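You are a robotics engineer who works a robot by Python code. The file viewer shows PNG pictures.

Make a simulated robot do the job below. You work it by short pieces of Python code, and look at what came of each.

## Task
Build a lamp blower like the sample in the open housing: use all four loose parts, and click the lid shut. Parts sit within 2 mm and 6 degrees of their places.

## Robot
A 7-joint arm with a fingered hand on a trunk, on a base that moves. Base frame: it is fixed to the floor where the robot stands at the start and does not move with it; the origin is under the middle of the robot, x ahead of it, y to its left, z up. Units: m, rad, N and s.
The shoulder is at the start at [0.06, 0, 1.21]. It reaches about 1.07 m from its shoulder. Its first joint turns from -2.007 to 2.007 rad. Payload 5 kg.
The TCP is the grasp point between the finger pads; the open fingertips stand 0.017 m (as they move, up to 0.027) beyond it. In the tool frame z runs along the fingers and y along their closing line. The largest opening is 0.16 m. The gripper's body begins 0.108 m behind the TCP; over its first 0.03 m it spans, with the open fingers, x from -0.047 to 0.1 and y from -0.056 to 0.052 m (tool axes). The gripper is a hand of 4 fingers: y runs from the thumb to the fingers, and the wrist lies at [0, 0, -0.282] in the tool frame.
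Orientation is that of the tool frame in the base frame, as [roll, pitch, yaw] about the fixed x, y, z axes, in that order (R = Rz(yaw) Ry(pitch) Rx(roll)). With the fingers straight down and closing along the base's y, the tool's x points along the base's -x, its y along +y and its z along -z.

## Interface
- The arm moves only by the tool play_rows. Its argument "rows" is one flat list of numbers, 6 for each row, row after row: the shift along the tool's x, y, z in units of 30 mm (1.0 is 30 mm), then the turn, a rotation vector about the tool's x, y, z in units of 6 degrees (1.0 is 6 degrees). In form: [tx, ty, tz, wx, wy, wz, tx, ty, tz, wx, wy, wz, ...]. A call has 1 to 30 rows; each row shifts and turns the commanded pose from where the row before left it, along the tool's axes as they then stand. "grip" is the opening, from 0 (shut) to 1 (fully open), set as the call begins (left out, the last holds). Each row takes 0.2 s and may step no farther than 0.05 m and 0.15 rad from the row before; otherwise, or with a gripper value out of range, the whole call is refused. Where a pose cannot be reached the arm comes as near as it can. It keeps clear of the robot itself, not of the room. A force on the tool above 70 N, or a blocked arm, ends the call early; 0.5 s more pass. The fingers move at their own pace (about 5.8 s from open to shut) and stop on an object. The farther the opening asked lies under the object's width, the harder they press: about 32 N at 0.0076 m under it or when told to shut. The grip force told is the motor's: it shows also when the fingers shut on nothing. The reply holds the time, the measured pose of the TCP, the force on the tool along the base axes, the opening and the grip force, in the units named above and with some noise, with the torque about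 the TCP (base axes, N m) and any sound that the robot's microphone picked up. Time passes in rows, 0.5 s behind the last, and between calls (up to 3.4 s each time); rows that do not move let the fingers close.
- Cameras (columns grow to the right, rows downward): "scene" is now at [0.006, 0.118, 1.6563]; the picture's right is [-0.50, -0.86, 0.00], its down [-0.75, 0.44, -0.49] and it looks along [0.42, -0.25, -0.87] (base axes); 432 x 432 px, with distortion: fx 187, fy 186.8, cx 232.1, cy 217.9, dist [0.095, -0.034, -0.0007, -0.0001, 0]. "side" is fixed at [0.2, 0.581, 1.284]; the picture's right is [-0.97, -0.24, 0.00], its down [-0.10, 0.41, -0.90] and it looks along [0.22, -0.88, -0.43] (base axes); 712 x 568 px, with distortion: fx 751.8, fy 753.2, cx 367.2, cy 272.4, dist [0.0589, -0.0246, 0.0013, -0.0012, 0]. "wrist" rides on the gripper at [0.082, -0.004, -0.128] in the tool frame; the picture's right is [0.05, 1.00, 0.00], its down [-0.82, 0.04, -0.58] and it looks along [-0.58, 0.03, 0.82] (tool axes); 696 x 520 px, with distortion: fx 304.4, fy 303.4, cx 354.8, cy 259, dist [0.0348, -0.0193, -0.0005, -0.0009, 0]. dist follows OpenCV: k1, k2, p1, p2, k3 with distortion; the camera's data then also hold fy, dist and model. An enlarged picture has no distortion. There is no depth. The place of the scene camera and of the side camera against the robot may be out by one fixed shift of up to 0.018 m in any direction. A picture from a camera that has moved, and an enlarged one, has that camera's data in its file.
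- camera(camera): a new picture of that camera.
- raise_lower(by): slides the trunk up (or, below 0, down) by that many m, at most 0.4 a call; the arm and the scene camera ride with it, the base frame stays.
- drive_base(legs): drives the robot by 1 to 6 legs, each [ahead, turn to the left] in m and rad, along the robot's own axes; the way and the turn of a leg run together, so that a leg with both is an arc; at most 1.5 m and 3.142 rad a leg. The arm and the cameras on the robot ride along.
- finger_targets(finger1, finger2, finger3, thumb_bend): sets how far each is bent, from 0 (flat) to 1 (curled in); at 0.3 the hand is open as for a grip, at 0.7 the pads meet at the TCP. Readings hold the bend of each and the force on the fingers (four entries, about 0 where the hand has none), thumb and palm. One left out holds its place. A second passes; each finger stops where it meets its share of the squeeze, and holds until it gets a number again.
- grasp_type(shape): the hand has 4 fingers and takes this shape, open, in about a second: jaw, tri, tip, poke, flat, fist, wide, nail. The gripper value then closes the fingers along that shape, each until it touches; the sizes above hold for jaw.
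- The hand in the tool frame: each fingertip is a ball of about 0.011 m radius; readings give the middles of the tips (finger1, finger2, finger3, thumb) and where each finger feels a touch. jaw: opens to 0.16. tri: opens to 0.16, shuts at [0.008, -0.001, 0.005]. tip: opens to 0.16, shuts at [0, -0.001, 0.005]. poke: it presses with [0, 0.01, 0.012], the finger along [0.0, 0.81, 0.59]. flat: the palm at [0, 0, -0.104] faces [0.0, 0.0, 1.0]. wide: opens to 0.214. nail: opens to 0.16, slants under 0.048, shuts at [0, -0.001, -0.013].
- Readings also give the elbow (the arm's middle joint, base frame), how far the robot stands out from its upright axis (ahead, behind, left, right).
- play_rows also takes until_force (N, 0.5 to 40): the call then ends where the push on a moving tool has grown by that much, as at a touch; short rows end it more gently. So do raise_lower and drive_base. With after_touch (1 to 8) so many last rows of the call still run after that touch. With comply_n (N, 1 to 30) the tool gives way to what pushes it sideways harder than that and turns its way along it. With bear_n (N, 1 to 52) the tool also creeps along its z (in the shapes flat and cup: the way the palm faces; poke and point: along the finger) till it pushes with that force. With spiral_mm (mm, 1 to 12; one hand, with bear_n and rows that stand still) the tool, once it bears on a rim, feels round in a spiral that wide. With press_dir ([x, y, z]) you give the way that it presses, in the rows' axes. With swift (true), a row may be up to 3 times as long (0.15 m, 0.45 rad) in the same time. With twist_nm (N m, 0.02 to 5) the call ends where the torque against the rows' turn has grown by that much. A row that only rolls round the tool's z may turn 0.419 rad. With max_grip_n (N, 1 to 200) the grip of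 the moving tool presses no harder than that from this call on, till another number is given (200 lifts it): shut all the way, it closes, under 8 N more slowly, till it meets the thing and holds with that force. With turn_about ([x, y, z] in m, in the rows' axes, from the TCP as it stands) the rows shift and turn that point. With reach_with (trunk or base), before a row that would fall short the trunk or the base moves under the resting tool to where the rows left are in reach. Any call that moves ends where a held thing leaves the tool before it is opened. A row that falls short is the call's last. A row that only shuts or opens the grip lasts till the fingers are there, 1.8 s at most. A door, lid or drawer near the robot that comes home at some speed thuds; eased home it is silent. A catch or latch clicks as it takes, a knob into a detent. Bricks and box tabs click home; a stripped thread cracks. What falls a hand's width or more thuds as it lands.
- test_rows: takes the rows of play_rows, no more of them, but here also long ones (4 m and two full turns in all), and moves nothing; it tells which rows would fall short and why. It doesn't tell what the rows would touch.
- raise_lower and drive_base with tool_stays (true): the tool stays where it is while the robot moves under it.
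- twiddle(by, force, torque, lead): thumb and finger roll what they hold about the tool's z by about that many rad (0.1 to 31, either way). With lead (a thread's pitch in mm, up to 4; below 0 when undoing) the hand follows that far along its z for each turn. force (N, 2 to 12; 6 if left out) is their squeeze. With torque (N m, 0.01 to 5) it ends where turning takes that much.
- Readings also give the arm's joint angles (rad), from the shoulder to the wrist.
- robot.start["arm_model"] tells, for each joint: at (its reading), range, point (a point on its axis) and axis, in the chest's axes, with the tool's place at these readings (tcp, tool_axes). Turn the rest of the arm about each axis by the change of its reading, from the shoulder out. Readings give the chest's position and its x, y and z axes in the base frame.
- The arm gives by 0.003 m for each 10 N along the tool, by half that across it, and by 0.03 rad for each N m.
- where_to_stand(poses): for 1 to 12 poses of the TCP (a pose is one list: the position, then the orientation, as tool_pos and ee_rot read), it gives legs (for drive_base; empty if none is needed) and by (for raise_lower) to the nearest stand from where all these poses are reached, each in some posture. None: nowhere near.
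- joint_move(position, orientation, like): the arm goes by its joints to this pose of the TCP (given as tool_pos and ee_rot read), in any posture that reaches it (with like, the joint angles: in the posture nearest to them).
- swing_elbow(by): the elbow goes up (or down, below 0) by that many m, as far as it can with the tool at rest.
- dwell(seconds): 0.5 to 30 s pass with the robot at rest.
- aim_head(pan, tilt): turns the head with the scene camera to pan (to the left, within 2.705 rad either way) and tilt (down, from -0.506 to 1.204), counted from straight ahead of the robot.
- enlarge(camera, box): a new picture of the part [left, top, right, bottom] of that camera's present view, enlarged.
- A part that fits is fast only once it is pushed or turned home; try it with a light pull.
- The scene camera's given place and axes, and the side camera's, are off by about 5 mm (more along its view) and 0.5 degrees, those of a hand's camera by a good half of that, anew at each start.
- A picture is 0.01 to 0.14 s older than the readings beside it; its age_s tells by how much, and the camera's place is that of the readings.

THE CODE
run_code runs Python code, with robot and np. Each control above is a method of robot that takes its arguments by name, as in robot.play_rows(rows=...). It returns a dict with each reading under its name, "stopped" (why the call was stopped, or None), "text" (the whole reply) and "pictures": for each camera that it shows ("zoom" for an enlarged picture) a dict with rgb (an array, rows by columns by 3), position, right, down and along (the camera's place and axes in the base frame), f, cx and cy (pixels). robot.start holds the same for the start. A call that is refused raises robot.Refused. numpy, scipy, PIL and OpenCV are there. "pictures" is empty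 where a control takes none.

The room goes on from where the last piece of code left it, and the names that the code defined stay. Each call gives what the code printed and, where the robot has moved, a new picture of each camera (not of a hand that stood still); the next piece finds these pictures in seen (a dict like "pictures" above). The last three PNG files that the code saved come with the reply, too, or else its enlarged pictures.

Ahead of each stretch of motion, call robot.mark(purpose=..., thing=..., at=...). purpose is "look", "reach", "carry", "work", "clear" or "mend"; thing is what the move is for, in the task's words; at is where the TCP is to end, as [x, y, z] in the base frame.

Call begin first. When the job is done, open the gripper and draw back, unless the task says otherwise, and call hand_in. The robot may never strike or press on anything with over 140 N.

Request:
begin()

```text
The code runs in /workdir/runs/start0.
t: 0.0
tool_pos: [0.3403, -0.3801, 1.1005]
ee_rot: [-3.141, 0.0, 3.14]
contact_force: [0.1, 0.3, -0.2]
ft_torque: [0.02, 0.0, 0.03]
finger_gap: 0.1599
finger_force: 0.0
shape: jaw
bend: [0.3, 0.3, 0.3, 0.3]
finger forces: [0.0, 0.0, 0.0, 0.0, 0.1, 0.1]
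fingertips: [[0.0297, 0.0903, 0.0064], [0.0005, 0.0897, 0.007], [-0.03, 0.0898, 0.0074], [0.0, -0.0924, 0.0035]]
joint angles: [1.571, 0.298, 0.731, 1.955, -0.552, 1.143, -2.606]
elbow: [0.0864, -0.142, 1.5708]
trunk travel left (down, up): [-0.819, 0.171]
robot x, y, heading: [0.0004, -0.0017, 0.002]
stands out: [0.406, 0.302, 0.345, 0.487]
chest position: [-0.0001, 0.0003, 1.2091]
chest axes: [[1.0, 0.0, 0.0], [0.0, 1.0, 0.0001], [0.0, -0.0001, 1.0]]
head pan, tilt: [-0.527, 1.059]
at 0 s; pictures: scene, wrist, side
```

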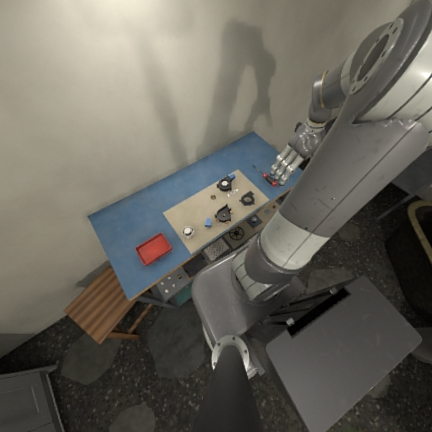

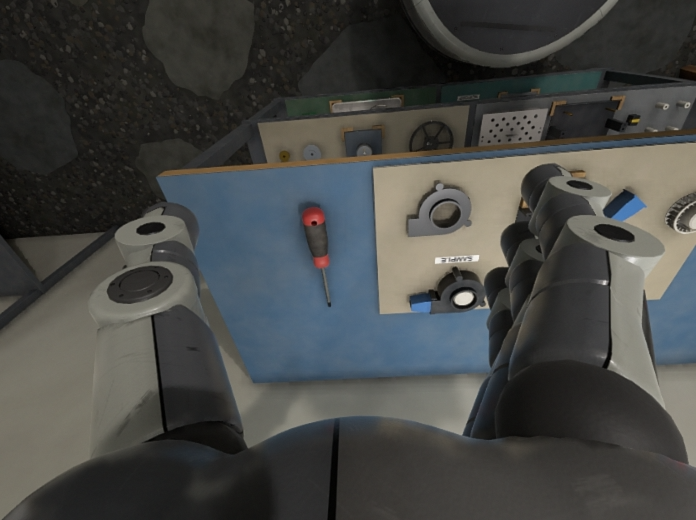

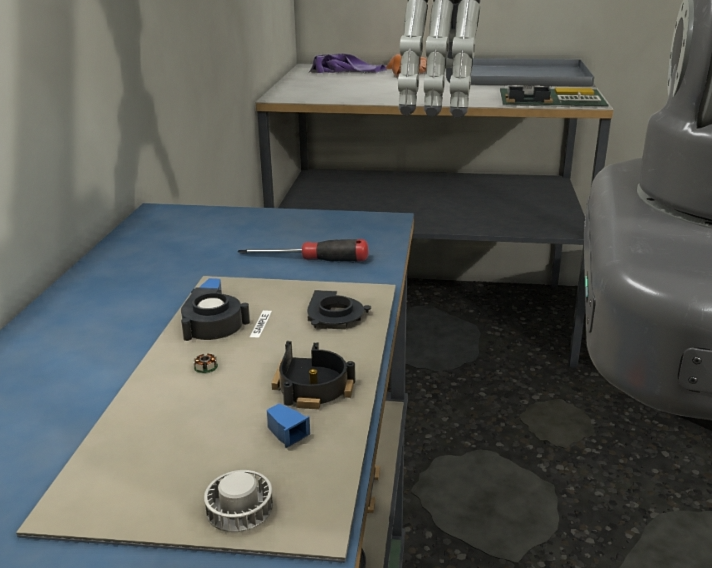

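```python
print(robot.start.keys())
print(robot.start['arm_model'])
for k,v in robot.start['pictures'].items():
    print(k, {a:(b if a!='rgb' else b.shape) for a,b in v.items()})
r1=robot.enlarge(camera='side',box=[260,325,370,420])
r2=robot.enlarge(camera='side',box=[170,265,280,380])
r3=robot.enlarge(camera='side',box=[185,395,325,540])
print(r1['text'])
print({a:(b if a!='rgb' else b.shape) for a,b in r1['pictures']['zoom'].items()})
```

```text
dict_keys(['stopped', 'text', 't', 'tool_pos', 'ee_rot', 'contact_force', 'ft_torque', 'finger_gap', 'finger_force', 'shape', 'bend', 'finger forces', 'fingertips', 'joint angles', 'elbow', 'trunk travel left (down, up)', 'robot x, y, heading', 'stands out', 'chest position', 'chest axes', 'head pan, tilt', 'pictures', 'arm_model'])
{'at': [1.5701, 0.29897, 0.73164, 1.95407, -0.55205, 1.14406, -2.60613], 'range': [[-1.95477, 1.95477], [-0.31416, 2.70526], [-2.56563, 2.56563], [0.03491, 2.56563], [-2.86234, 2.86234], [-2.86234, 2.86234], [-3.00197, 3.00197]], 'point': [[0.06, 0.0001, -0.0999], [0.06, 0.0001, 0.0001], [0.06, -0.0341, 0.111], [0.0865, -0.1419, 0.3611], [0.1744, -0.2323, 0.3224], [0.3401, -0.379, 0.1726], [0.3401, -0.3791, 0.1026]], 'axis': [[0.0, -0.0001, -1.0], [1.0, 0.0007, 0.0], [0.0002, -0.2944, 0.9557], [0.7436, 0.639, 0.1967], [0.62, -0.549, -0.5605], [0.7448, 0.4412, -0.5007], [-0.0004, -0.0005, -1.0]], 'slides': [False, False, False, False, False, False, False], 'tcp': [0.34, -0.3792, -0.1091], 'tool_axes': [[-1.0, 0.0004, 0.0004], [0.0004, 1.0, -0.0005], [-0.0004, -0.0005, -1.0]]}
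scene {'position': array([0.006 , 0.118 , 1.6563]), 'right': array([-0.5029, -0.8644,  0.    ]), 'down': array([-0.7539,  0.4386, -0.4892]), 'along': array([ 0.4228, -0.2459, -0.8722]), 'f': 187.0, 'cx': 232.1, 'cy': 217.9, 'fy': 186.8, 'dist': array([ 0.095 , -0.034 , -0.0007, -0.0001,  0.    ]), 'model': 'radial', 'age_s': 0.018, 'rgb': (432, 432, 3)}
wrist {'position': array([ 0.2571, -0.3843,  1.2273]), 'right': array([-0.051 ,  0.9987,  0.001 ]), 'down': array([0.8156, 0.0411, 0.5771]), 'along': array([ 0.5764,  0.0304, -0.8166]), 'f': 304.4, 'cx': 354.8, 'cy': 259.0, 'fy': 303.4, 'dist': array([ 0.0348, -0.0193, -0.0005, -0.0009,  0.    ]), 'model': 'radial', 'age_s': 0.039, 'rgb': (520, 696, 3)}
side {'position': array([0.2  , 0.581, 1.284]), 'right': array([-0.9709, -0.2394,  0.    ]), 'down': array([-0.102 ,  0.4139, -0.9046]), 'along': array([ 0.2165, -0.8783, -0.4263]), 'f': 751.8, 'cx': 367.2, 'cy': 272.4, 'fy': 753.2, 'dist': array([ 0.0589, -0.0246,  0.0013, -0.0012,  0.    ]), 'model': 'radial', 'age_s': 0.026, 'rgb': (568, 712, 3)}
6.04 times; it has an f, cx and cy of its own
{'position': array([0.2  , 0.581, 1.284]), 'right': array([-0.9709, -0.2394,  0.    ]), 'down': array([-0.102 ,  0.4139, -0.9046]), 'along': array([ 0.2165, -0.8783, -0.4263]), 'f': 4542.5, 'cx': 670.6, 'cy': -316.6, 'age_s': 0.026, 'rgb': (571, 712, 3)}
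at 0 s; pictures: 002_zoom.png, 003_zoom.png, 004_zoom.png
```

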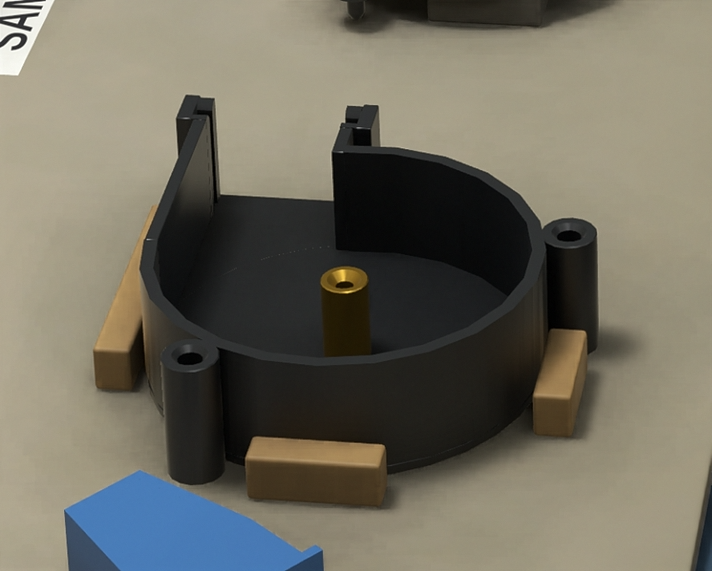

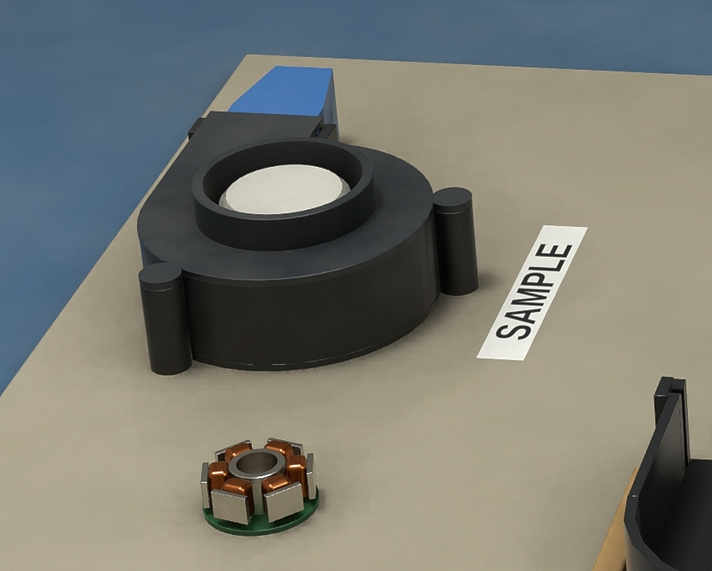

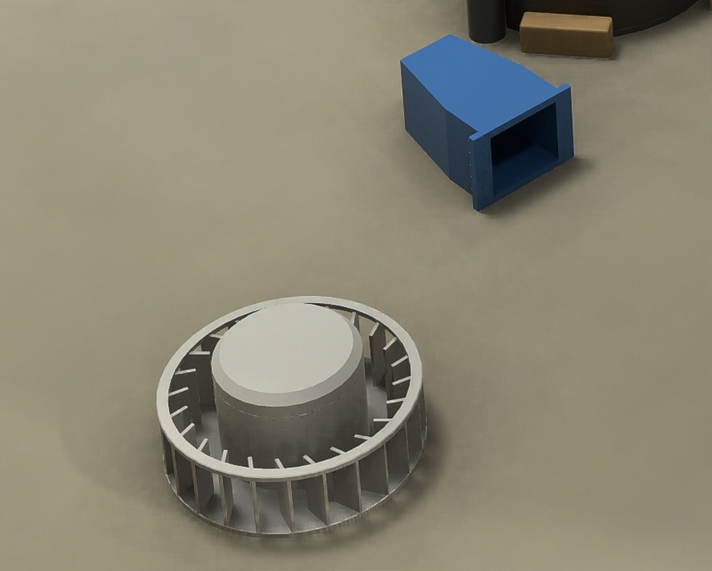

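```python
Z={}
Z['s_h']=r1['pictures']['zoom'];Z['s_s']=r2['pictures']['zoom'];Z['s_i']=r3['pictures']['zoom']
def zoom(name,cam,box):
    Z[name]=robot.enlarge(camera=cam,box=[int(b) for b in box])['pictures']['zoom']; return Z[name]
zoom('s_l','side',[295,275,385,345])
zoom('w_l','wrist',[385,170,500,250])
zoom('w_s','wrist',[395,245,510,325])
```

```text
at 0 s; pictures: 005_zoom.png, 006_zoom.png, 007_zoom.png
```

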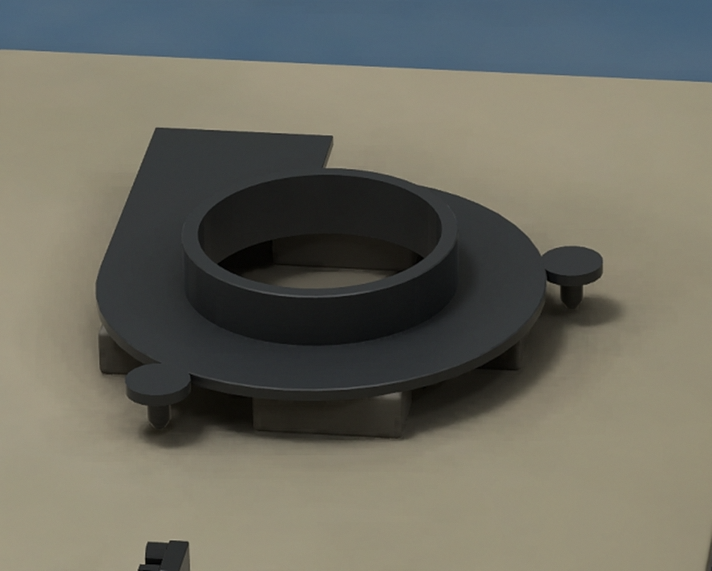

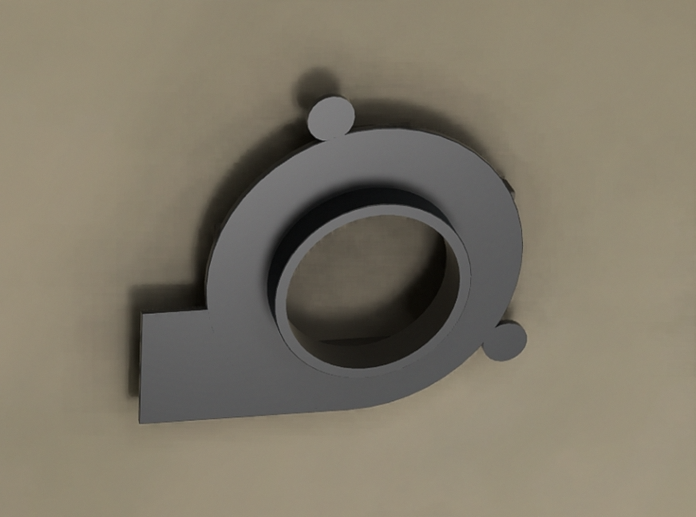

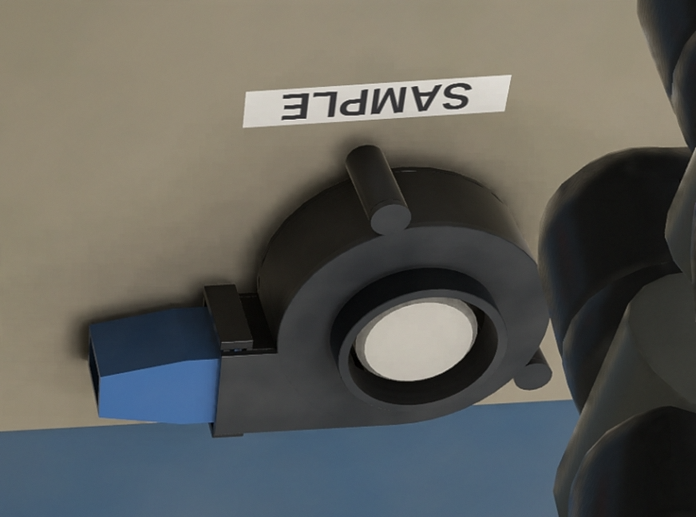

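```python
zoom('w_d','wrist',[590,170,695,250])
zoom('c_a','scene',[200,165,272,237])
zoom('c_b','scene',[170,185,242,257])
```

```text
at 0 s; pictures: 008_zoom.png, 009_zoom.png, 010_zoom.png
```

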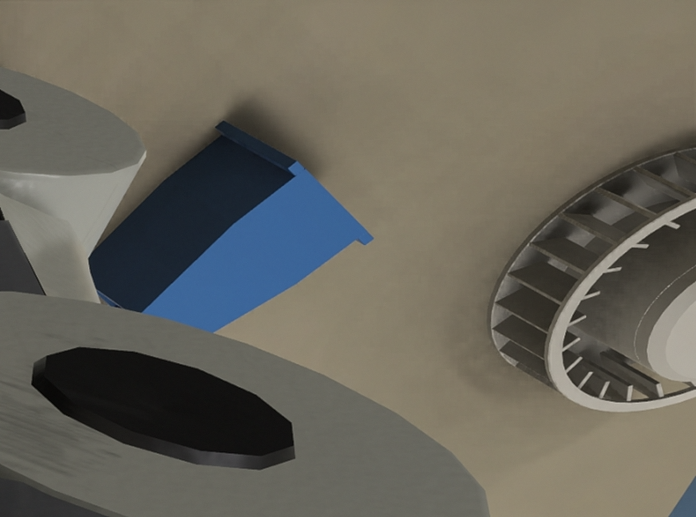

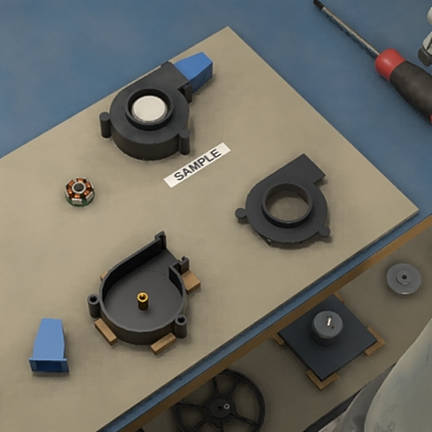

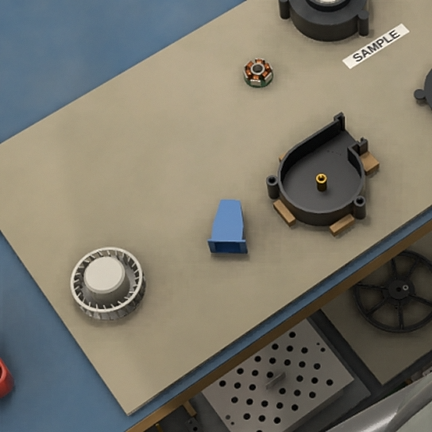

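```python
import cv2
from PIL import Image, ImageDraw
from scipy.spatial.transform import Rotation as Rot
from scipy.optimize import least_squares
np.set_printoptions(precision=4,suppress=True,linewidth=160)
def camR(p):
    M=np.array([p['right'],p['down'],p['along']]).T
    u,s,vt=np.linalg.svd(M); return u@vt
def ray(p,uv):
    if 'dist' in p:
        K=np.array([[p['f'],0,p['cx']],[0,p.get('fy',p['f']),p['cy']],[0,0,1]])
        xy=cv2.undistortPoints(np.array([[uv]],float),K,np.array(p['dist'],float))[0,0]
    else: xy=[(uv[0]-p['cx'])/p['f'],(uv[1]-p['cy'])/p['f']]
    d=camR(p)@np.array([xy[0],xy[1],1.]); return np.array(p['position'],float),d/np.linalg.norm(d)
def proj(p,X):
    X=np.atleast_2d(X); c=(X-p['position'])@camR(p)
    if 'dist' in p:
        K=np.array([[p['f'],0,p['cx']],[0,p.get('fy',p['f']),p['cy']],[0,0,1]])
        return cv2.projectPoints(c,np.zeros(3),np.zeros(3),K,np.array(p['dist'],float))[0][:,0]
    return np.c_[c[:,0]/c[:,2]*p['f']+p['cx'],c[:,1]/c[:,2]*p['f']+p['cy']]
def tri(obs):
    A=np.zeros((3,3));b=np.zeros(3);L=[]
    for p,uv in obs:
        o,d=ray(p,uv);M=np.eye(3)-np.outer(d,d);A+=M;b+=M@o;L.append((o,M))
    X=np.linalg.solve(A,b); return X,np.array([np.linalg.norm(M@(X-o)) for o,M in L])
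def onz(p,uv,z):
    o,d=ray(p,uv); return o+d*(z-o[2])/d[2]
def show(p,name,box=None,s=2,gamma=1.0,pts=None,grid=50,lines=None):
    im=p['rgb'] if isinstance(p,dict) else p
    im=(255*(im/255.)**gamma).astype(np.uint8)
    if box is None: box=[0,0,im.shape[1],im.shape[0]]
    box=[int(b) for b in box]
    I=Image.fromarray(im).crop(box); I=I.resize((int(I.width*s),int(I.height*s)),Image.BICUBIC)
    d=ImageDraw.Draw(I)
    T=lambda u,v:((u-box[0]+.5)*s-.5,(v-box[1]+.5)*s-.5)
    if grid:
        for u in range((box[0]//grid+1)*grid,box[2],grid):
            d.text((T(u,0)[0]+2,0),str(u),fill=(255,255,0))
            for v in range((box[1]//grid+1)*grid,box[3],grid):
                x,y=T(u,v); d.line([x-3,y,x+3,y],fill=(255,255,0)); d.line([x,y-3,x,y+3],fill=(255,255,0))
        for v in range((box[1]//grid+1)*grid,box[3],grid): d.text((0,T(0,v)[1]+2),str(v),fill=(255,255,0))
    if pts is not None:
        for u,v in pts:
            x,y=T(u,v); d.ellipse([x-1.5,y-1.5,x+1.5,y+1.5],fill=(255,0,0))
    if lines is not None:
        cols=[(255,0,0),(0,255,0),(0,255,255),(255,0,255),(255,160,0)]
        for i,L in enumerate(lines): d.line([T(u,v) for u,v in L],fill=cols[i%5])
    I.save(name+'.png')
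print('lid ear A',tri([(Z['s_l'],(573,261)),(Z['w_l'],(331,118)),(Z['c_a'],(325,231))]))
print('lid ear B',tri([(Z['s_l'],(158,380)),(Z['w_l'],(505,341)),(Z['c_a'],(241,213))]))
print('lid ear A s/c',tri([(Z['s_l'],(573,261)),(Z['c_a'],(325,231))]))
print('lid ear B s/c',tri([(Z['s_l'],(158,380)),(Z['c_a'],(241,213))]))
print('lid corner',tri([(Z['s_l'],(156,128)),(Z['w_l'],(139,423)),(Z['c_a'],(305,153))]))
print('lid corner2',tri([(Z['s_l'],(333,136)),(Z['w_l'],(142,314)),(Z['c_a'],(326,176))]))
print('tube',tri([(Z['s_h'],(344.5,279)),(Z['c_a'],(143,297))]))
print('bossA',tri([(Z['s_h'],(569,232)),(Z['c_a'],(180,321))]))
print('bossB',tri([(Z['s_h'],(190,354)),(Z['c_a'],(93,299))]))
print('stator',tri([(Z['s_s'],(257,462)),(Z['c_a'],(79,187))]))
print('imp',tri([(Z['s_i'],(286,348)),(Z['c_b'],(104,272))]))
print('mat corner',tri([(Z['s_s'],(247,55)),(Z['c_a'],(227,27))]))
```

```text
lid ear A (array([ 0.4132, -0.2586,  0.8295]), array([0.0069, 0.0022, 0.0089]))
lid ear B (array([ 0.4672, -0.2047,  0.8293]), array([0.0067, 0.0017, 0.0083]))
lid ear A s/c (array([ 0.4128, -0.2557,  0.8324]), array([0.0078, 0.0078]))
lid ear B s/c (array([ 0.4669, -0.203 ,  0.8313]), array([0.0075, 0.0075]))
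lid corner (array([ 0.4945, -0.29  ,  0.8292]), array([0.0069, 0.0015, 0.0082]))
lid corner2 (array([ 0.4639, -0.2934,  0.829 ]), array([0.0067, 0.0017, 0.0079]))
tube (array([ 0.4318, -0.085 ,  0.8379]), array([0.0075, 0.0075]))
bossA (array([ 0.3929, -0.0982,  0.8455]), array([0.0073, 0.0073]))
bossB (array([ 0.4477, -0.0468,  0.8439]), array([0.0076, 0.0076]))
stator (array([ 0.5638, -0.0929,  0.8309]), array([0.0076, 0.0076]))
imp (array([0.4393, 0.1077, 0.8438]), array([0.0078, 0.0078]))
mat corner (array([ 0.6685, -0.3107,  0.8222]), array([0.0076, 0.0076]))
at 0 s; pictures: none, as the robot has not moved
```

```python
show(Z['s_s'],'a',box=[185,415,335,550],s=6,gamma=0.8,grid=20)
show(Z['s_h'],'b',box=[150,80,420,300],s=4,gamma=0.5,grid=20)
show(Z['w_s'],'c',box=[70,260,330,460],s=4,gamma=0.5,grid=20)
```

```text
at 0 s; pictures: a.png, b.png, c.png
```

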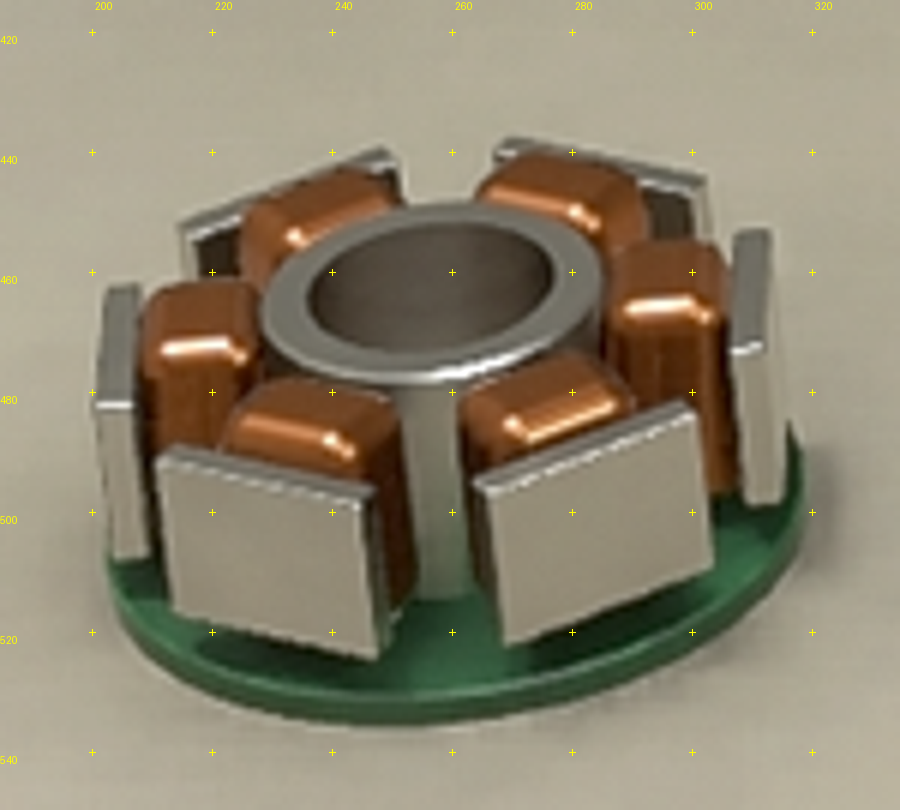

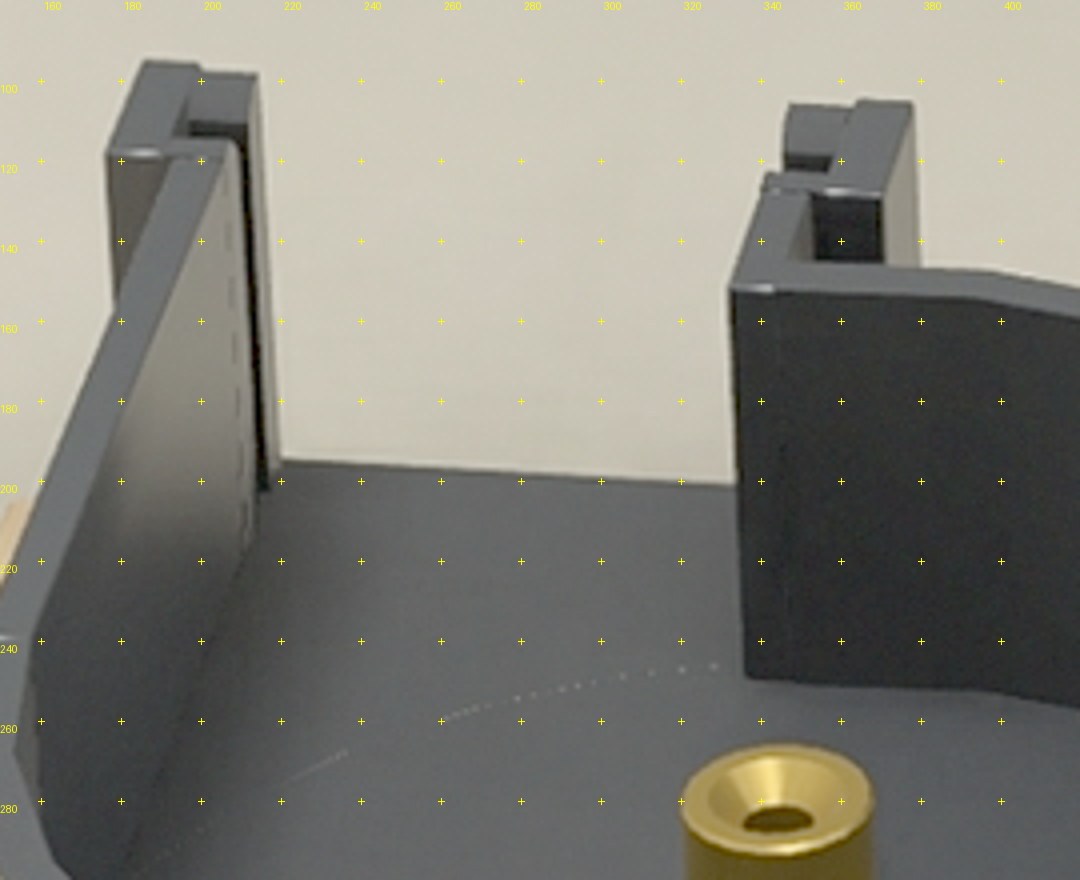

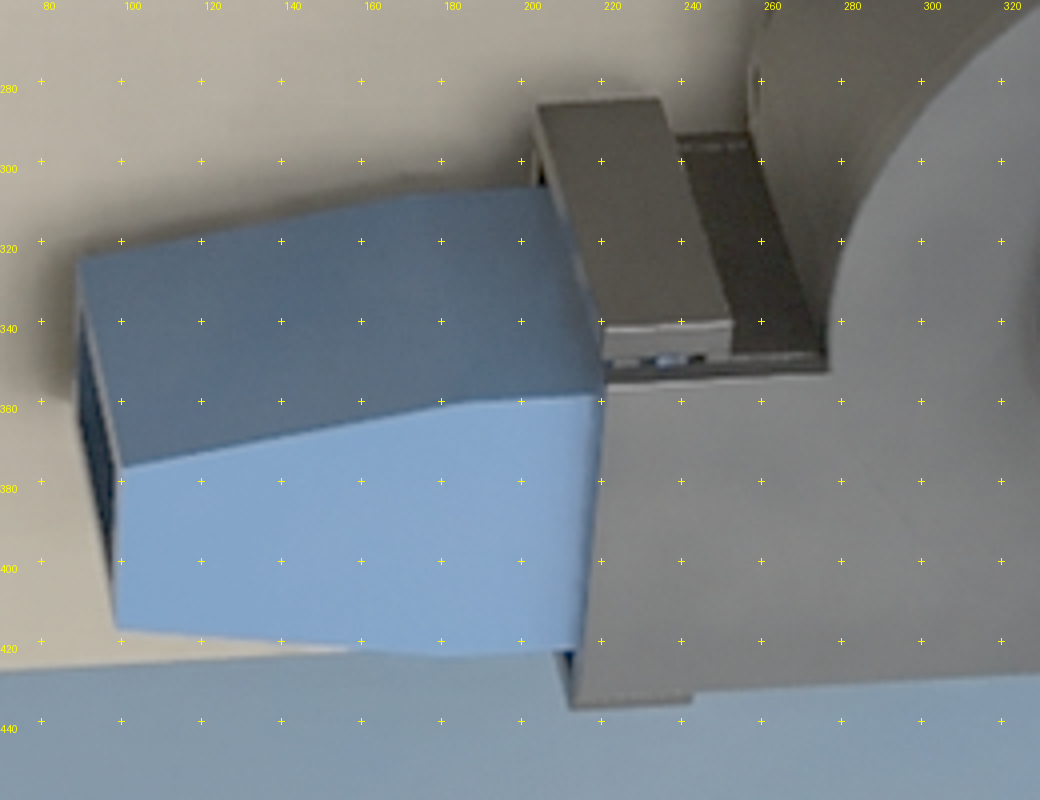

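```python
for k in ['w_l','w_s','w_d']: print({a:b for a,b in Z[k].items() if a!='rgb'})
r=robot.camera(camera='wrist'); print(r.keys()); print(r['text']); print({a:b for a,b in r['pictures']['wrist'].items() if a!='rgb'})
zoom('w_m1','wrist',[300,120,416,207])
zoom('w_m2','wrist',[300,260,416,347])
zoom('w_m3','wrist',[580,250,696,337])
zoom('s_m1','side',[300,225,418,319])
zoom('s_m2','side',[170,225,288,319])
zoom('s_m3','side',[0,474,118,568])
zoom('s_m4','side',[280,474,398,568])
zoom('s_d','side',[235,375,353,469])
zoom('s_imp','side',[180,450,298,544])
zoom('s_st','side',[165,290,283,384])
def mosaic(keys,name,cols=2):
    ims=[Z[k]['rgb'] for k in keys]; h=max(i.shape[0] for i in ims); w=max(i.shape[1] for i in ims)
    M=np.zeros((h*((len(ims)+cols-1)//cols),w*cols,3),np.uint8)
    for n,i in enumerate(ims): M[(n//cols)*h:(n//cols)*h+i.shape[0],(n%cols)*w:(n%cols)*w+i.shape[1]]=i
    Image.fromarray(M).save(name+'.png')
mosaic(['w_m1','w_m2','w_m3'],'a'); mosaic(['s_m1','s_m2','s_m3','s_m4'],'b'); mosaic(['s_d','s_imp','s_st'],'c')
```

```text
{'position': array([ 0.2571, -0.3843,  1.2273]), 'right': array([-0.051 ,  0.9987,  0.001 ]), 'down': array([0.8156, 0.0411, 0.5771]), 'along': array([ 0.5764,  0.0304, -0.8166]), 'f': 1854.5, 'cx': -183.8, 'cy': 557.1, 'age_s': 0.039}
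{'position': array([ 0.2571, -0.3843,  1.2273]), 'right': array([-0.051 ,  0.9987,  0.001 ]), 'down': array([0.8156, 0.0411, 0.5771]), 'along': array([ 0.5764,  0.0304, -0.8166]), 'f': 1857.2, 'cx': -244.8, 'cy': 99.4, 'age_s': 0.039}
{'position': array([ 0.2571, -0.3843,  1.2273]), 'right': array([-0.051 ,  0.9987,  0.001 ]), 'down': array([0.8156, 0.0411, 0.5771]), 'along': array([ 0.5764,  0.0304, -0.8166]), 'f': 1982.9, 'cx': -1506.1, 'cy': 574.0, 'age_s': 0.039}
dict_keys(['stopped', 'text', 'taken', 'pictures'])
taken
{'position': array([ 0.2571, -0.3843,  1.2273]), 'right': array([-0.051 ,  0.9987,  0.001 ]), 'down': array([0.8156, 0.0411, 0.5771]), 'along': array([ 0.5764,  0.0304, -0.8166]), 'f': 304.4, 'cx': 354.8, 'cy': 259.0, 'fy': 303.4, 'dist': array([ 0.0348, -0.0193, -0.0005, -0.0009,  0.    ]), 'model': 'radial', 'age_s': 0.039}
at 0 s; pictures: a.png, b.png, c.png
```

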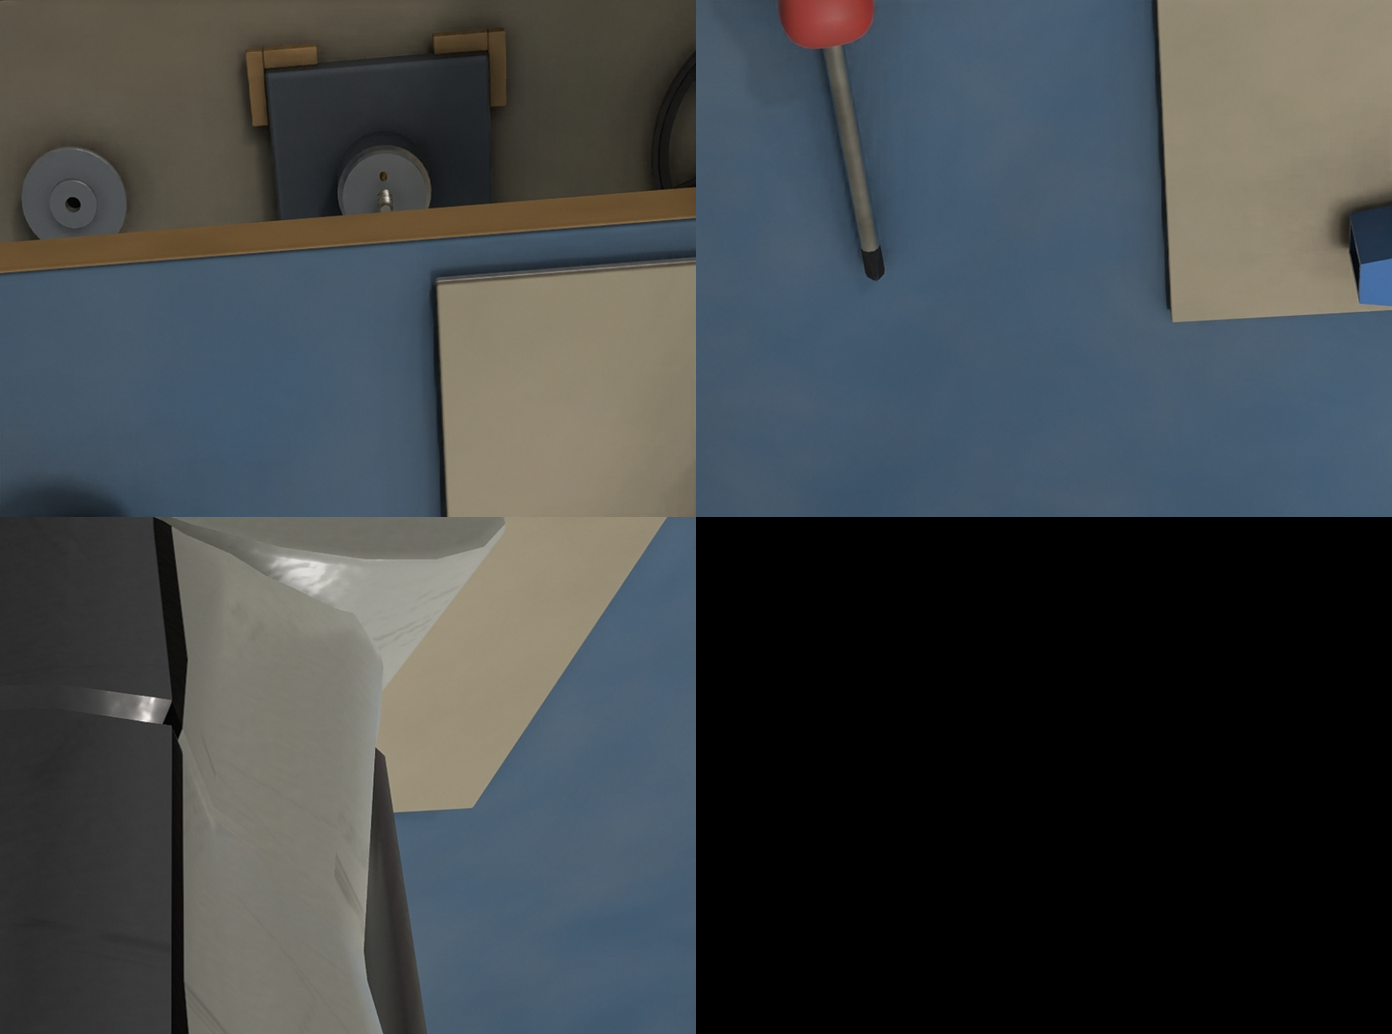

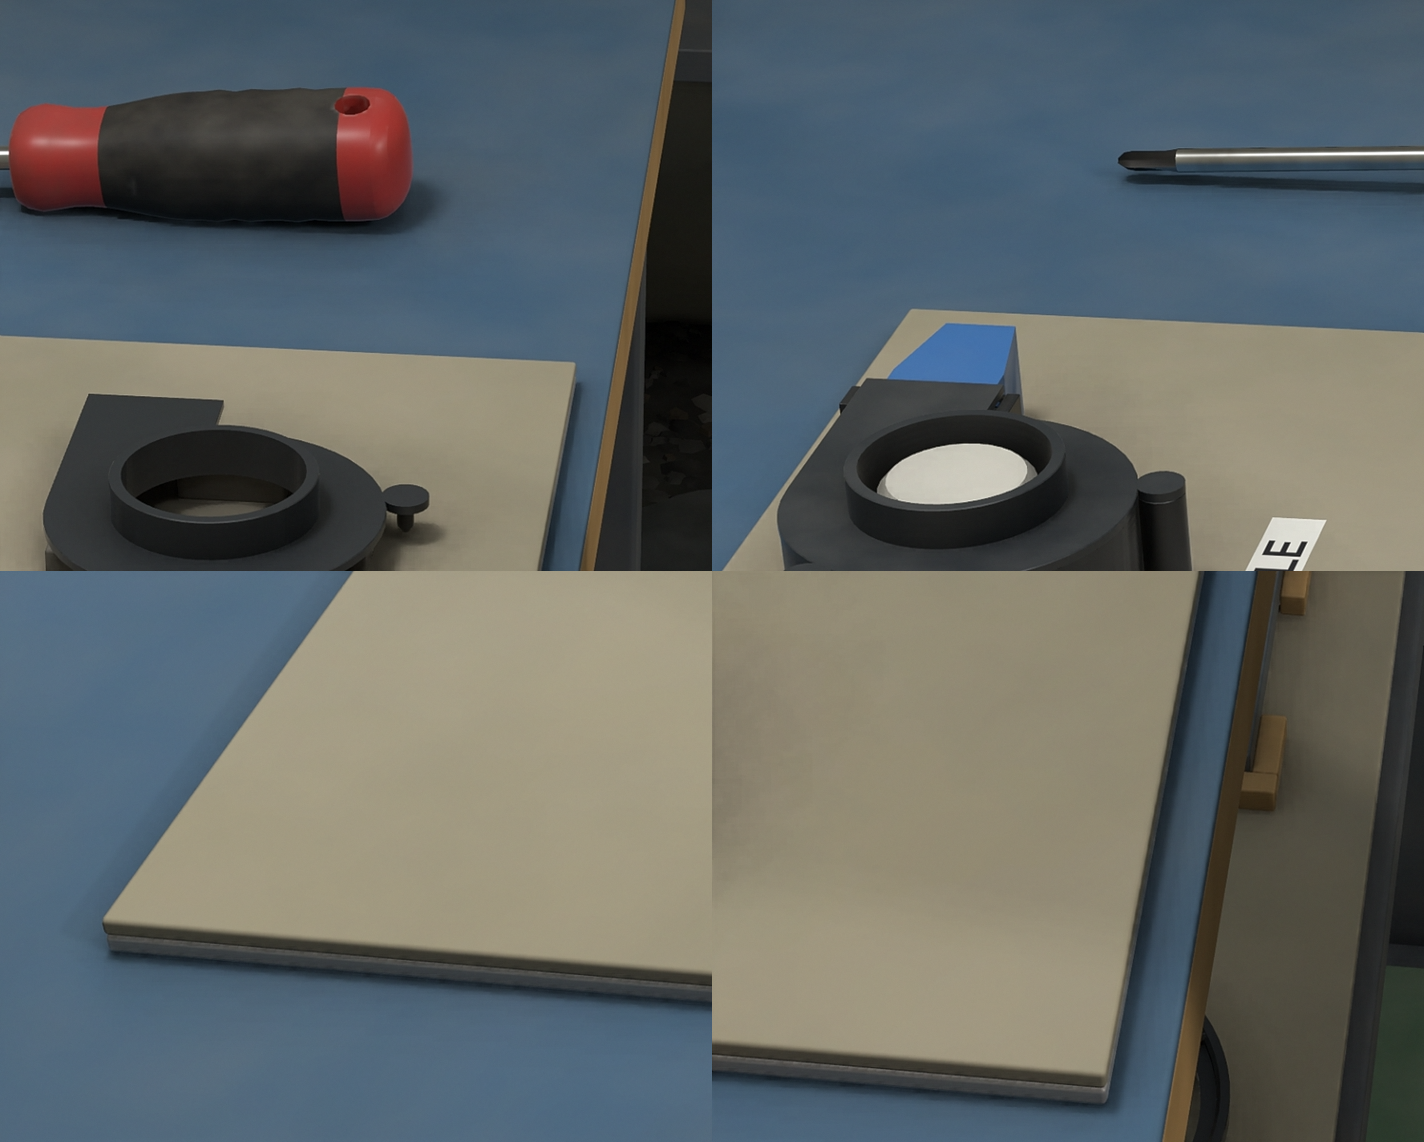

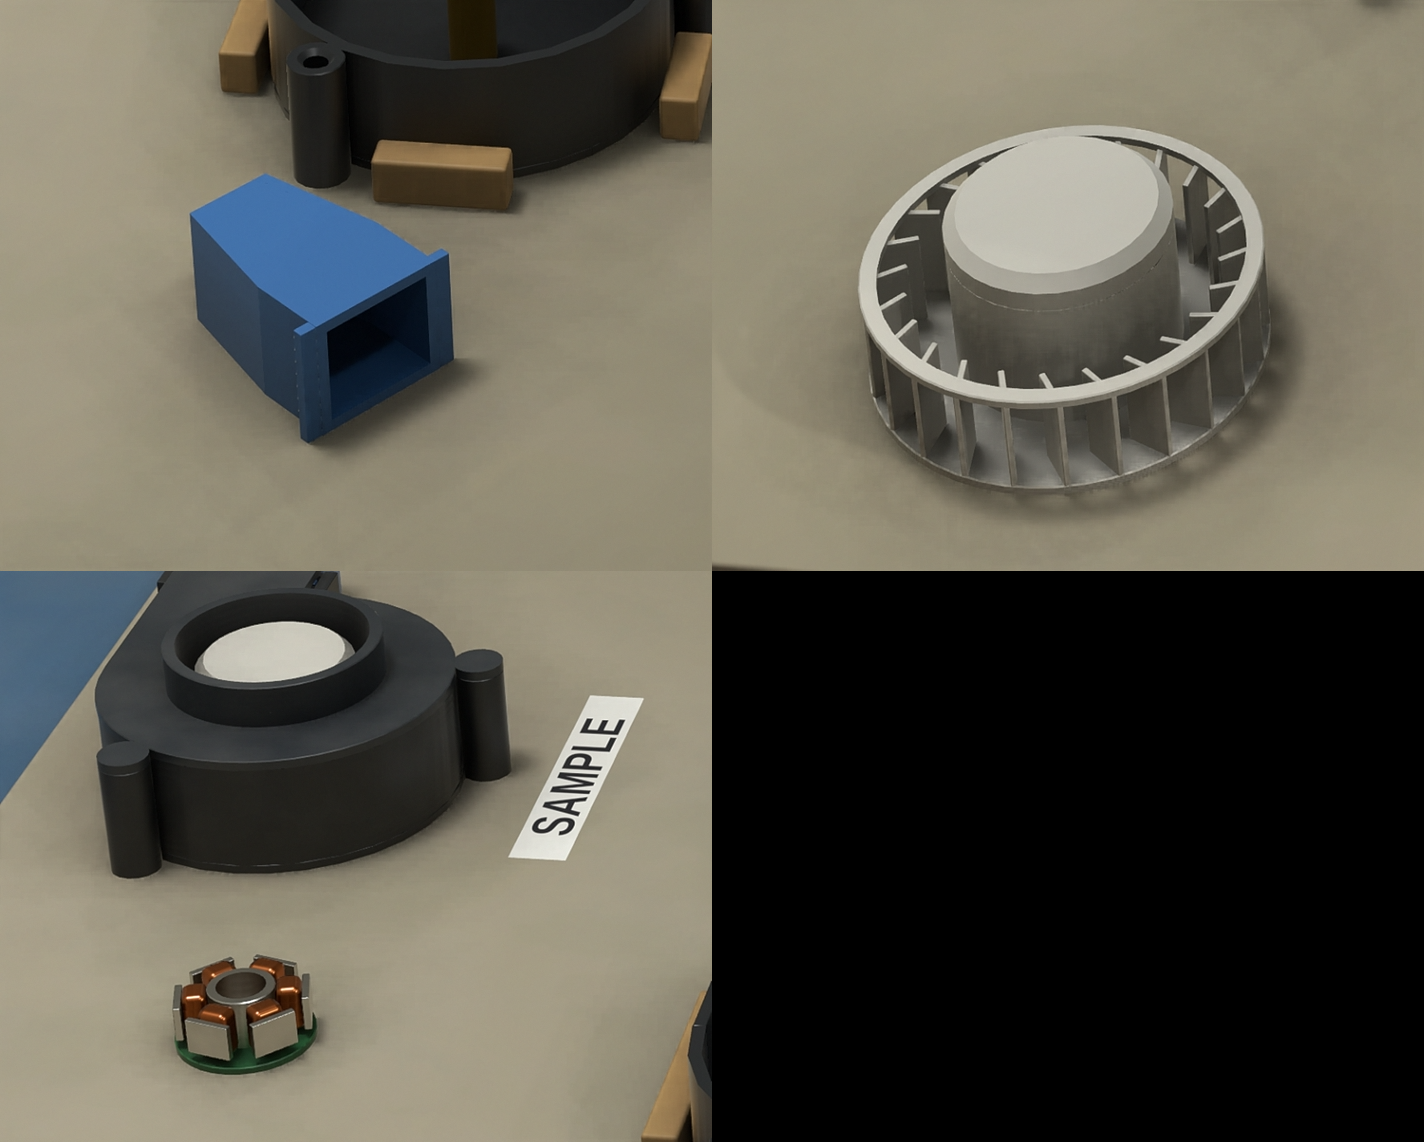

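```python
ST={}  # picture -> station
def station(k):
    if k in ST: return ST[k]
    return {'s':'side','c':'scene','w':'w0'}[k[0]]
OBS=[]
def add(n,**kw):
    global OBS
    OBS=[o for o in OBS if not(o[0]==n and o[1] in kw)]
    for k,uv in kw.items(): OBS.append((n,k,np.array(uv,float)))
add('earA',s_l=(573,261),w_l=(331,118),c_a=(325,231))
add('earB',s_l=(158,380),w_l=(505,341),c_a=(241,213))
add('lc1',s_l=(156,128),w_l=(139,423),c_a=(305,153))
add('lc2',s_l=(333,136),w_l=(142,314),c_a=(326,176))
add('m1',s_m1=(575,362),w_m1=(437,283),c_a=(420,209))
add('m2',s_m2=(200,309),w_m2=(476,322),c_a=(227,27))
add('m3',s_m3=(103,347),w_m3=(473,290))
add('m4',s_m4=(393,503),c_b=(128,415))
add('lab1',s_s=(543,225),w_s=(243,127),c_a=(224,143))
add('lab2',s_s=(588,227),w_s=(246,92),c_a=(231,152))
add('lab3',s_s=(524,360),w_s=(512,75),c_a=(170,188))
add('lab4',s_s=(477,358),w_s=(505,110),c_a=(163,178))
add('searA',s_s=(452,197),w_s=(391,219))
add('searB',s_s=(160,273),w_s=(533,376))
add('sd1',s_s=(277,66),w_s=(99,417))
add('sd2',s_s=(333,68),w_s=(100,376))
add('df1',s_d=(448,254),w_d=(297,162))
add('df2',s_d=(301,336),w_d=(373,238))
add('tube',s_h=(344.5,279),c_a=(143,297))
add('bossA',s_h=(569,232),c_a=(180,321))
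add('bossB',s_h=(190,354),c_a=(93,299))
add('stator',s_s=(257,461),c_a=(79,187))
add('imp',s_i=(286,348),c_b=(104,272))
GROUPS=[['m1','m2','m3','m4','lab1','lab2','lab3','lab4'],['earA','earB','lc1','lc2'],['searA','searB'],['df1','df2'],['bossA','bossB'],['sd1','sd2']]
CAL={}
def corr(p,st,cal=None):
    cal=CAL if cal is None else cal
    q=dict(p); R=camR(p); t=np.array(p['position'],float)
    if st in('side','scene'):
        e=cal.get(st,np.zeros(6)); t=t+e[:3]; R=Rot.from_rotvec(e[3:]).as_matrix()@R
    else:
        e=cal.get('he',np.zeros(6)); t=t+R@e[:3]; R=R@Rot.from_rotvec(e[3:]).as_matrix()
        e=cal.get(st,np.zeros(6))
        tcp=t+R@CAM2TCP
        dR=Rot.from_rotvec(e[3:]).as_matrix(); t=tcp+e[:3]+dR@(t-tcp); R=dR@R
    q['position']=t; q['right'],q['down'],q['along']=R.T
    fk='f_'+(st if st in('side','scene') else 'w')
    if fk in cal:
        q['f']=p['f']*(1+cal[fk][0])
        if 'fy' in p: q['fy']=p['fy']*(1+cal[fk][0])
    return q
def toolR(r): return Rot.from_euler('xyz',r['ee_rot']).as_matrix()
w=robot.start['pictures']['wrist']; CAM2TCP=camR(w).T@(np.array(robot.start['tool_pos'])-w['position'])
PT={}
def BA(verbose=True,extra=None):
    global CAL,PT
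    names=sorted(set(o[0] for o in OBS)); sts=sorted(set(station(o[1]) for o in OBS))
    blocks=[('he',[.003]*3+[.005]*3),('f_side',[.003]),('f_scene',[.003]),('f_w',[.003])]+[(s,[.012]*3+[.009]*3 if s in('side','scene') else [.0003]*3+[.0012]*3) for s in sts]
    sig=np.concatenate([b[1] for b in blocks]); nc=len(sig)
    X0=[PT[n] if n in PT else tri([(corr(Z[k],station(k)),uv) for m,k,uv in OBS if m==n])[0] for n in names]
    x0=np.r_[np.concatenate([CAL.get(b[0],np.zeros(len(b[1]))) for b in blocks]),np.ravel(X0)]
    bypic={}
    for n,k,uv in OBS: bypic.setdefault(k,[]).append((names.index(n),uv))
    def unpack(x):
        cal={};i=0
        for b,s in blocks: cal[b]=x[i:i+len(s)]; i+=len(s)
        return cal,x[nc:].reshape(-1,3)
    def res(x):
        cal,X=unpack(x); out=[x[:nc]/sig]
        for k,l in bypic.items():
            out.append(((proj(corr(Z[k],station(k),cal),X[[a for a,b in l]])-np.array([b for a,b in l]))/1.0).ravel())
        for g in GROUPS:
            z=X[[names.index(n) for n in g if n in names],2]
            if len(z)>1: out.append((z-z.mean())/.0002)
        if extra: out.append(extra(cal,dict(zip(names,X))))
        return np.concatenate(out)
    s=least_squares(res,x0,x_scale=.001,loss='soft_l1',f_scale=2)
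    CAL,X=unpack(s.x); PT=dict(zip(names,X))
    C=np.linalg.inv(s.jac.T@s.jac); sd=np.sqrt(np.diag(C)); csd,Xsd=unpack(sd)
    if verbose:
        for k,v in CAL.items(): print(k,(v*1000).round(2),'+-',(csd[k]*1000).round(2))
        for i,n in enumerate(names):
            print(n,PT[n],(Xsd[i]*1000).round(1),' '.join('%s:%s'%(k,(proj(cz(k),PT[n])[0]-uv).round(1)) for m,k,uv in OBS if m==n))
def cz(k): return corr(Z[k],station(k))
BA()
```

```text
he [ 0.1  -0.21  0.77 -3.02  1.26  0.41] +- [2.97 2.87 2.91 3.75 2.92 3.29]
f_side [-0.67] +- [2.88]
f_scene [-0.36] +- [2.95]
f_w [0.01] +- [2.91]
scene [-5.64  5.51  5.1  -6.52  6.21 -3.82] +- [5.8  7.47 6.76 5.62 4.94 4.39]
side [ 1.31 -7.47  7.17  2.88 -3.15  2.18] +- [ 4.62 10.41  4.31  1.75  1.69  3.98]
w0 [ 0.    0.   -0.01  0.08 -0.17  0.02] +- [0.3  0.3  0.3  1.17 1.19 1.19]
bossA [ 0.3899 -0.1013  0.8494] [3.8 3.9 5.9] s_h:[0.  0.3] c_a:[ 0.3 -0.7]
bossB [ 0.4436 -0.0481  0.8494] [4.2 4.3 5.9] s_h:[-0.  -0.2] c_a:[-0.4  0.6]
df1 [ 0.4055 -0.0041  0.8457] [4.  4.6 5.7] s_d:[-0.1  0.1] w_d:[-0.1 -0.1]
df2 [0.4215 0.0221 0.8457] [4.1 4.9 5.7] s_d:[0.3 0. ] w_d:[0.1 0.4]
earA [ 0.4105 -0.2608  0.8344] [3.8 3.  5.9] s_l:[-0.6 -0. ] w_l:[-0.1 -0.8] c_a:[0.6 0.2]
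earB [ 0.4644 -0.207   0.8342] [4.2 3.3 5.9] s_l:[ 0.2 -0.1] w_l:[0.2 0.4] c_a:[ 0.3 -0.2]
imp [0.4343 0.1063 0.8503] [4.3 5.7 5.9] s_i:[-0.2 -0.1] c_b:[0.5 1. ]
lab1 [ 0.5455 -0.2372  0.8247] [4.9 3.2 6. ] s_s:[0.5 0.4] w_s:[-0.2  0.3] c_a:[-1.2 -0.3]
lab2 [ 0.5337 -0.2388  0.8248] [4.8 3.2 6. ] s_s:[-0.3  0.4] w_s:[-0.1 -0.6] c_a:[-0.1 -1.3]
lab3 [ 0.5248 -0.17    0.8248] [4.7 3.5 6. ] s_s:[-0.7  0.3] w_s:[-0.1 -0.6] c_a:[ 1.3 -0. ]
lab4 [ 0.5364 -0.1684  0.8247] [4.8 3.5 6. ] s_s:[-0.1 -0. ] w_s:[-0.1  0.2] c_a:[0.5 1.7]
lc1 [ 0.4915 -0.2914  0.8343] [4.4 3.1 5.9] s_l:[ 0.1 -0.2] w_l:[-0.1 -0. ] c_a:[-0.8  0.4]
lc2 [ 0.4612 -0.2953  0.8343] [4.2 3.  5.9] s_l:[-0.3  0.1] w_l:[-0.  -0.7] c_a:[ 0.2 -1.2]
m1 [ 0.3926 -0.352   0.8246] [3.7 3.  6. ] s_m1:[ 0.9 -0.1] w_m1:[0.1 0.8] c_a:[-0.4  0.2]
m2 [ 0.6667 -0.3158  0.8246] [6.1 3.4 6. ] s_m2:[ 0.  -0.6] w_m2:[0.4 0.1] c_a:[0.4 0. ]
m3 [0.6031 0.175  0.8247] [5.8 6.4 6. ] s_m3:[-0. -0.] w_m3:[ 0.  -0.1]
m4 [0.3293 0.1397 0.8246] [3.8 5.9 6. ] s_m4:[ 0.2 -0.1] c_b:[-1.4 -0.7]
sd1 [ 0.6322 -0.2659  0.848 ] [5.7 3.3 5.8] s_s:[-0.1 -0.1] w_s:[-0.  -0.2]
sd2 [ 0.6166 -0.2681  0.848 ] [5.6 3.3 5.8] s_s:[0.4 0.4] w_s:[-0.   0.7]
searA [ 0.5547 -0.2018  0.8501] [5.  3.4 5.8] s_s:[-0.1  0. ] w_s:[-0.  -0.1]
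searB [ 0.6086 -0.1481  0.8501] [5.5 3.7 5.8] s_s:[0.2 0.1] w_s:[0.  0.3]
stator [ 0.5598 -0.095   0.8358] [5.1 4.1 6. ] s_s:[-0.1 -0. ] c_a:[0.2 0.3]
tube [ 0.4283 -0.0873  0.8424] [4.  4.  5.9] s_h:[-0. -0.] c_a:[0.  0.1]
at 0 s; pictures: none, as the robot has not moved
```

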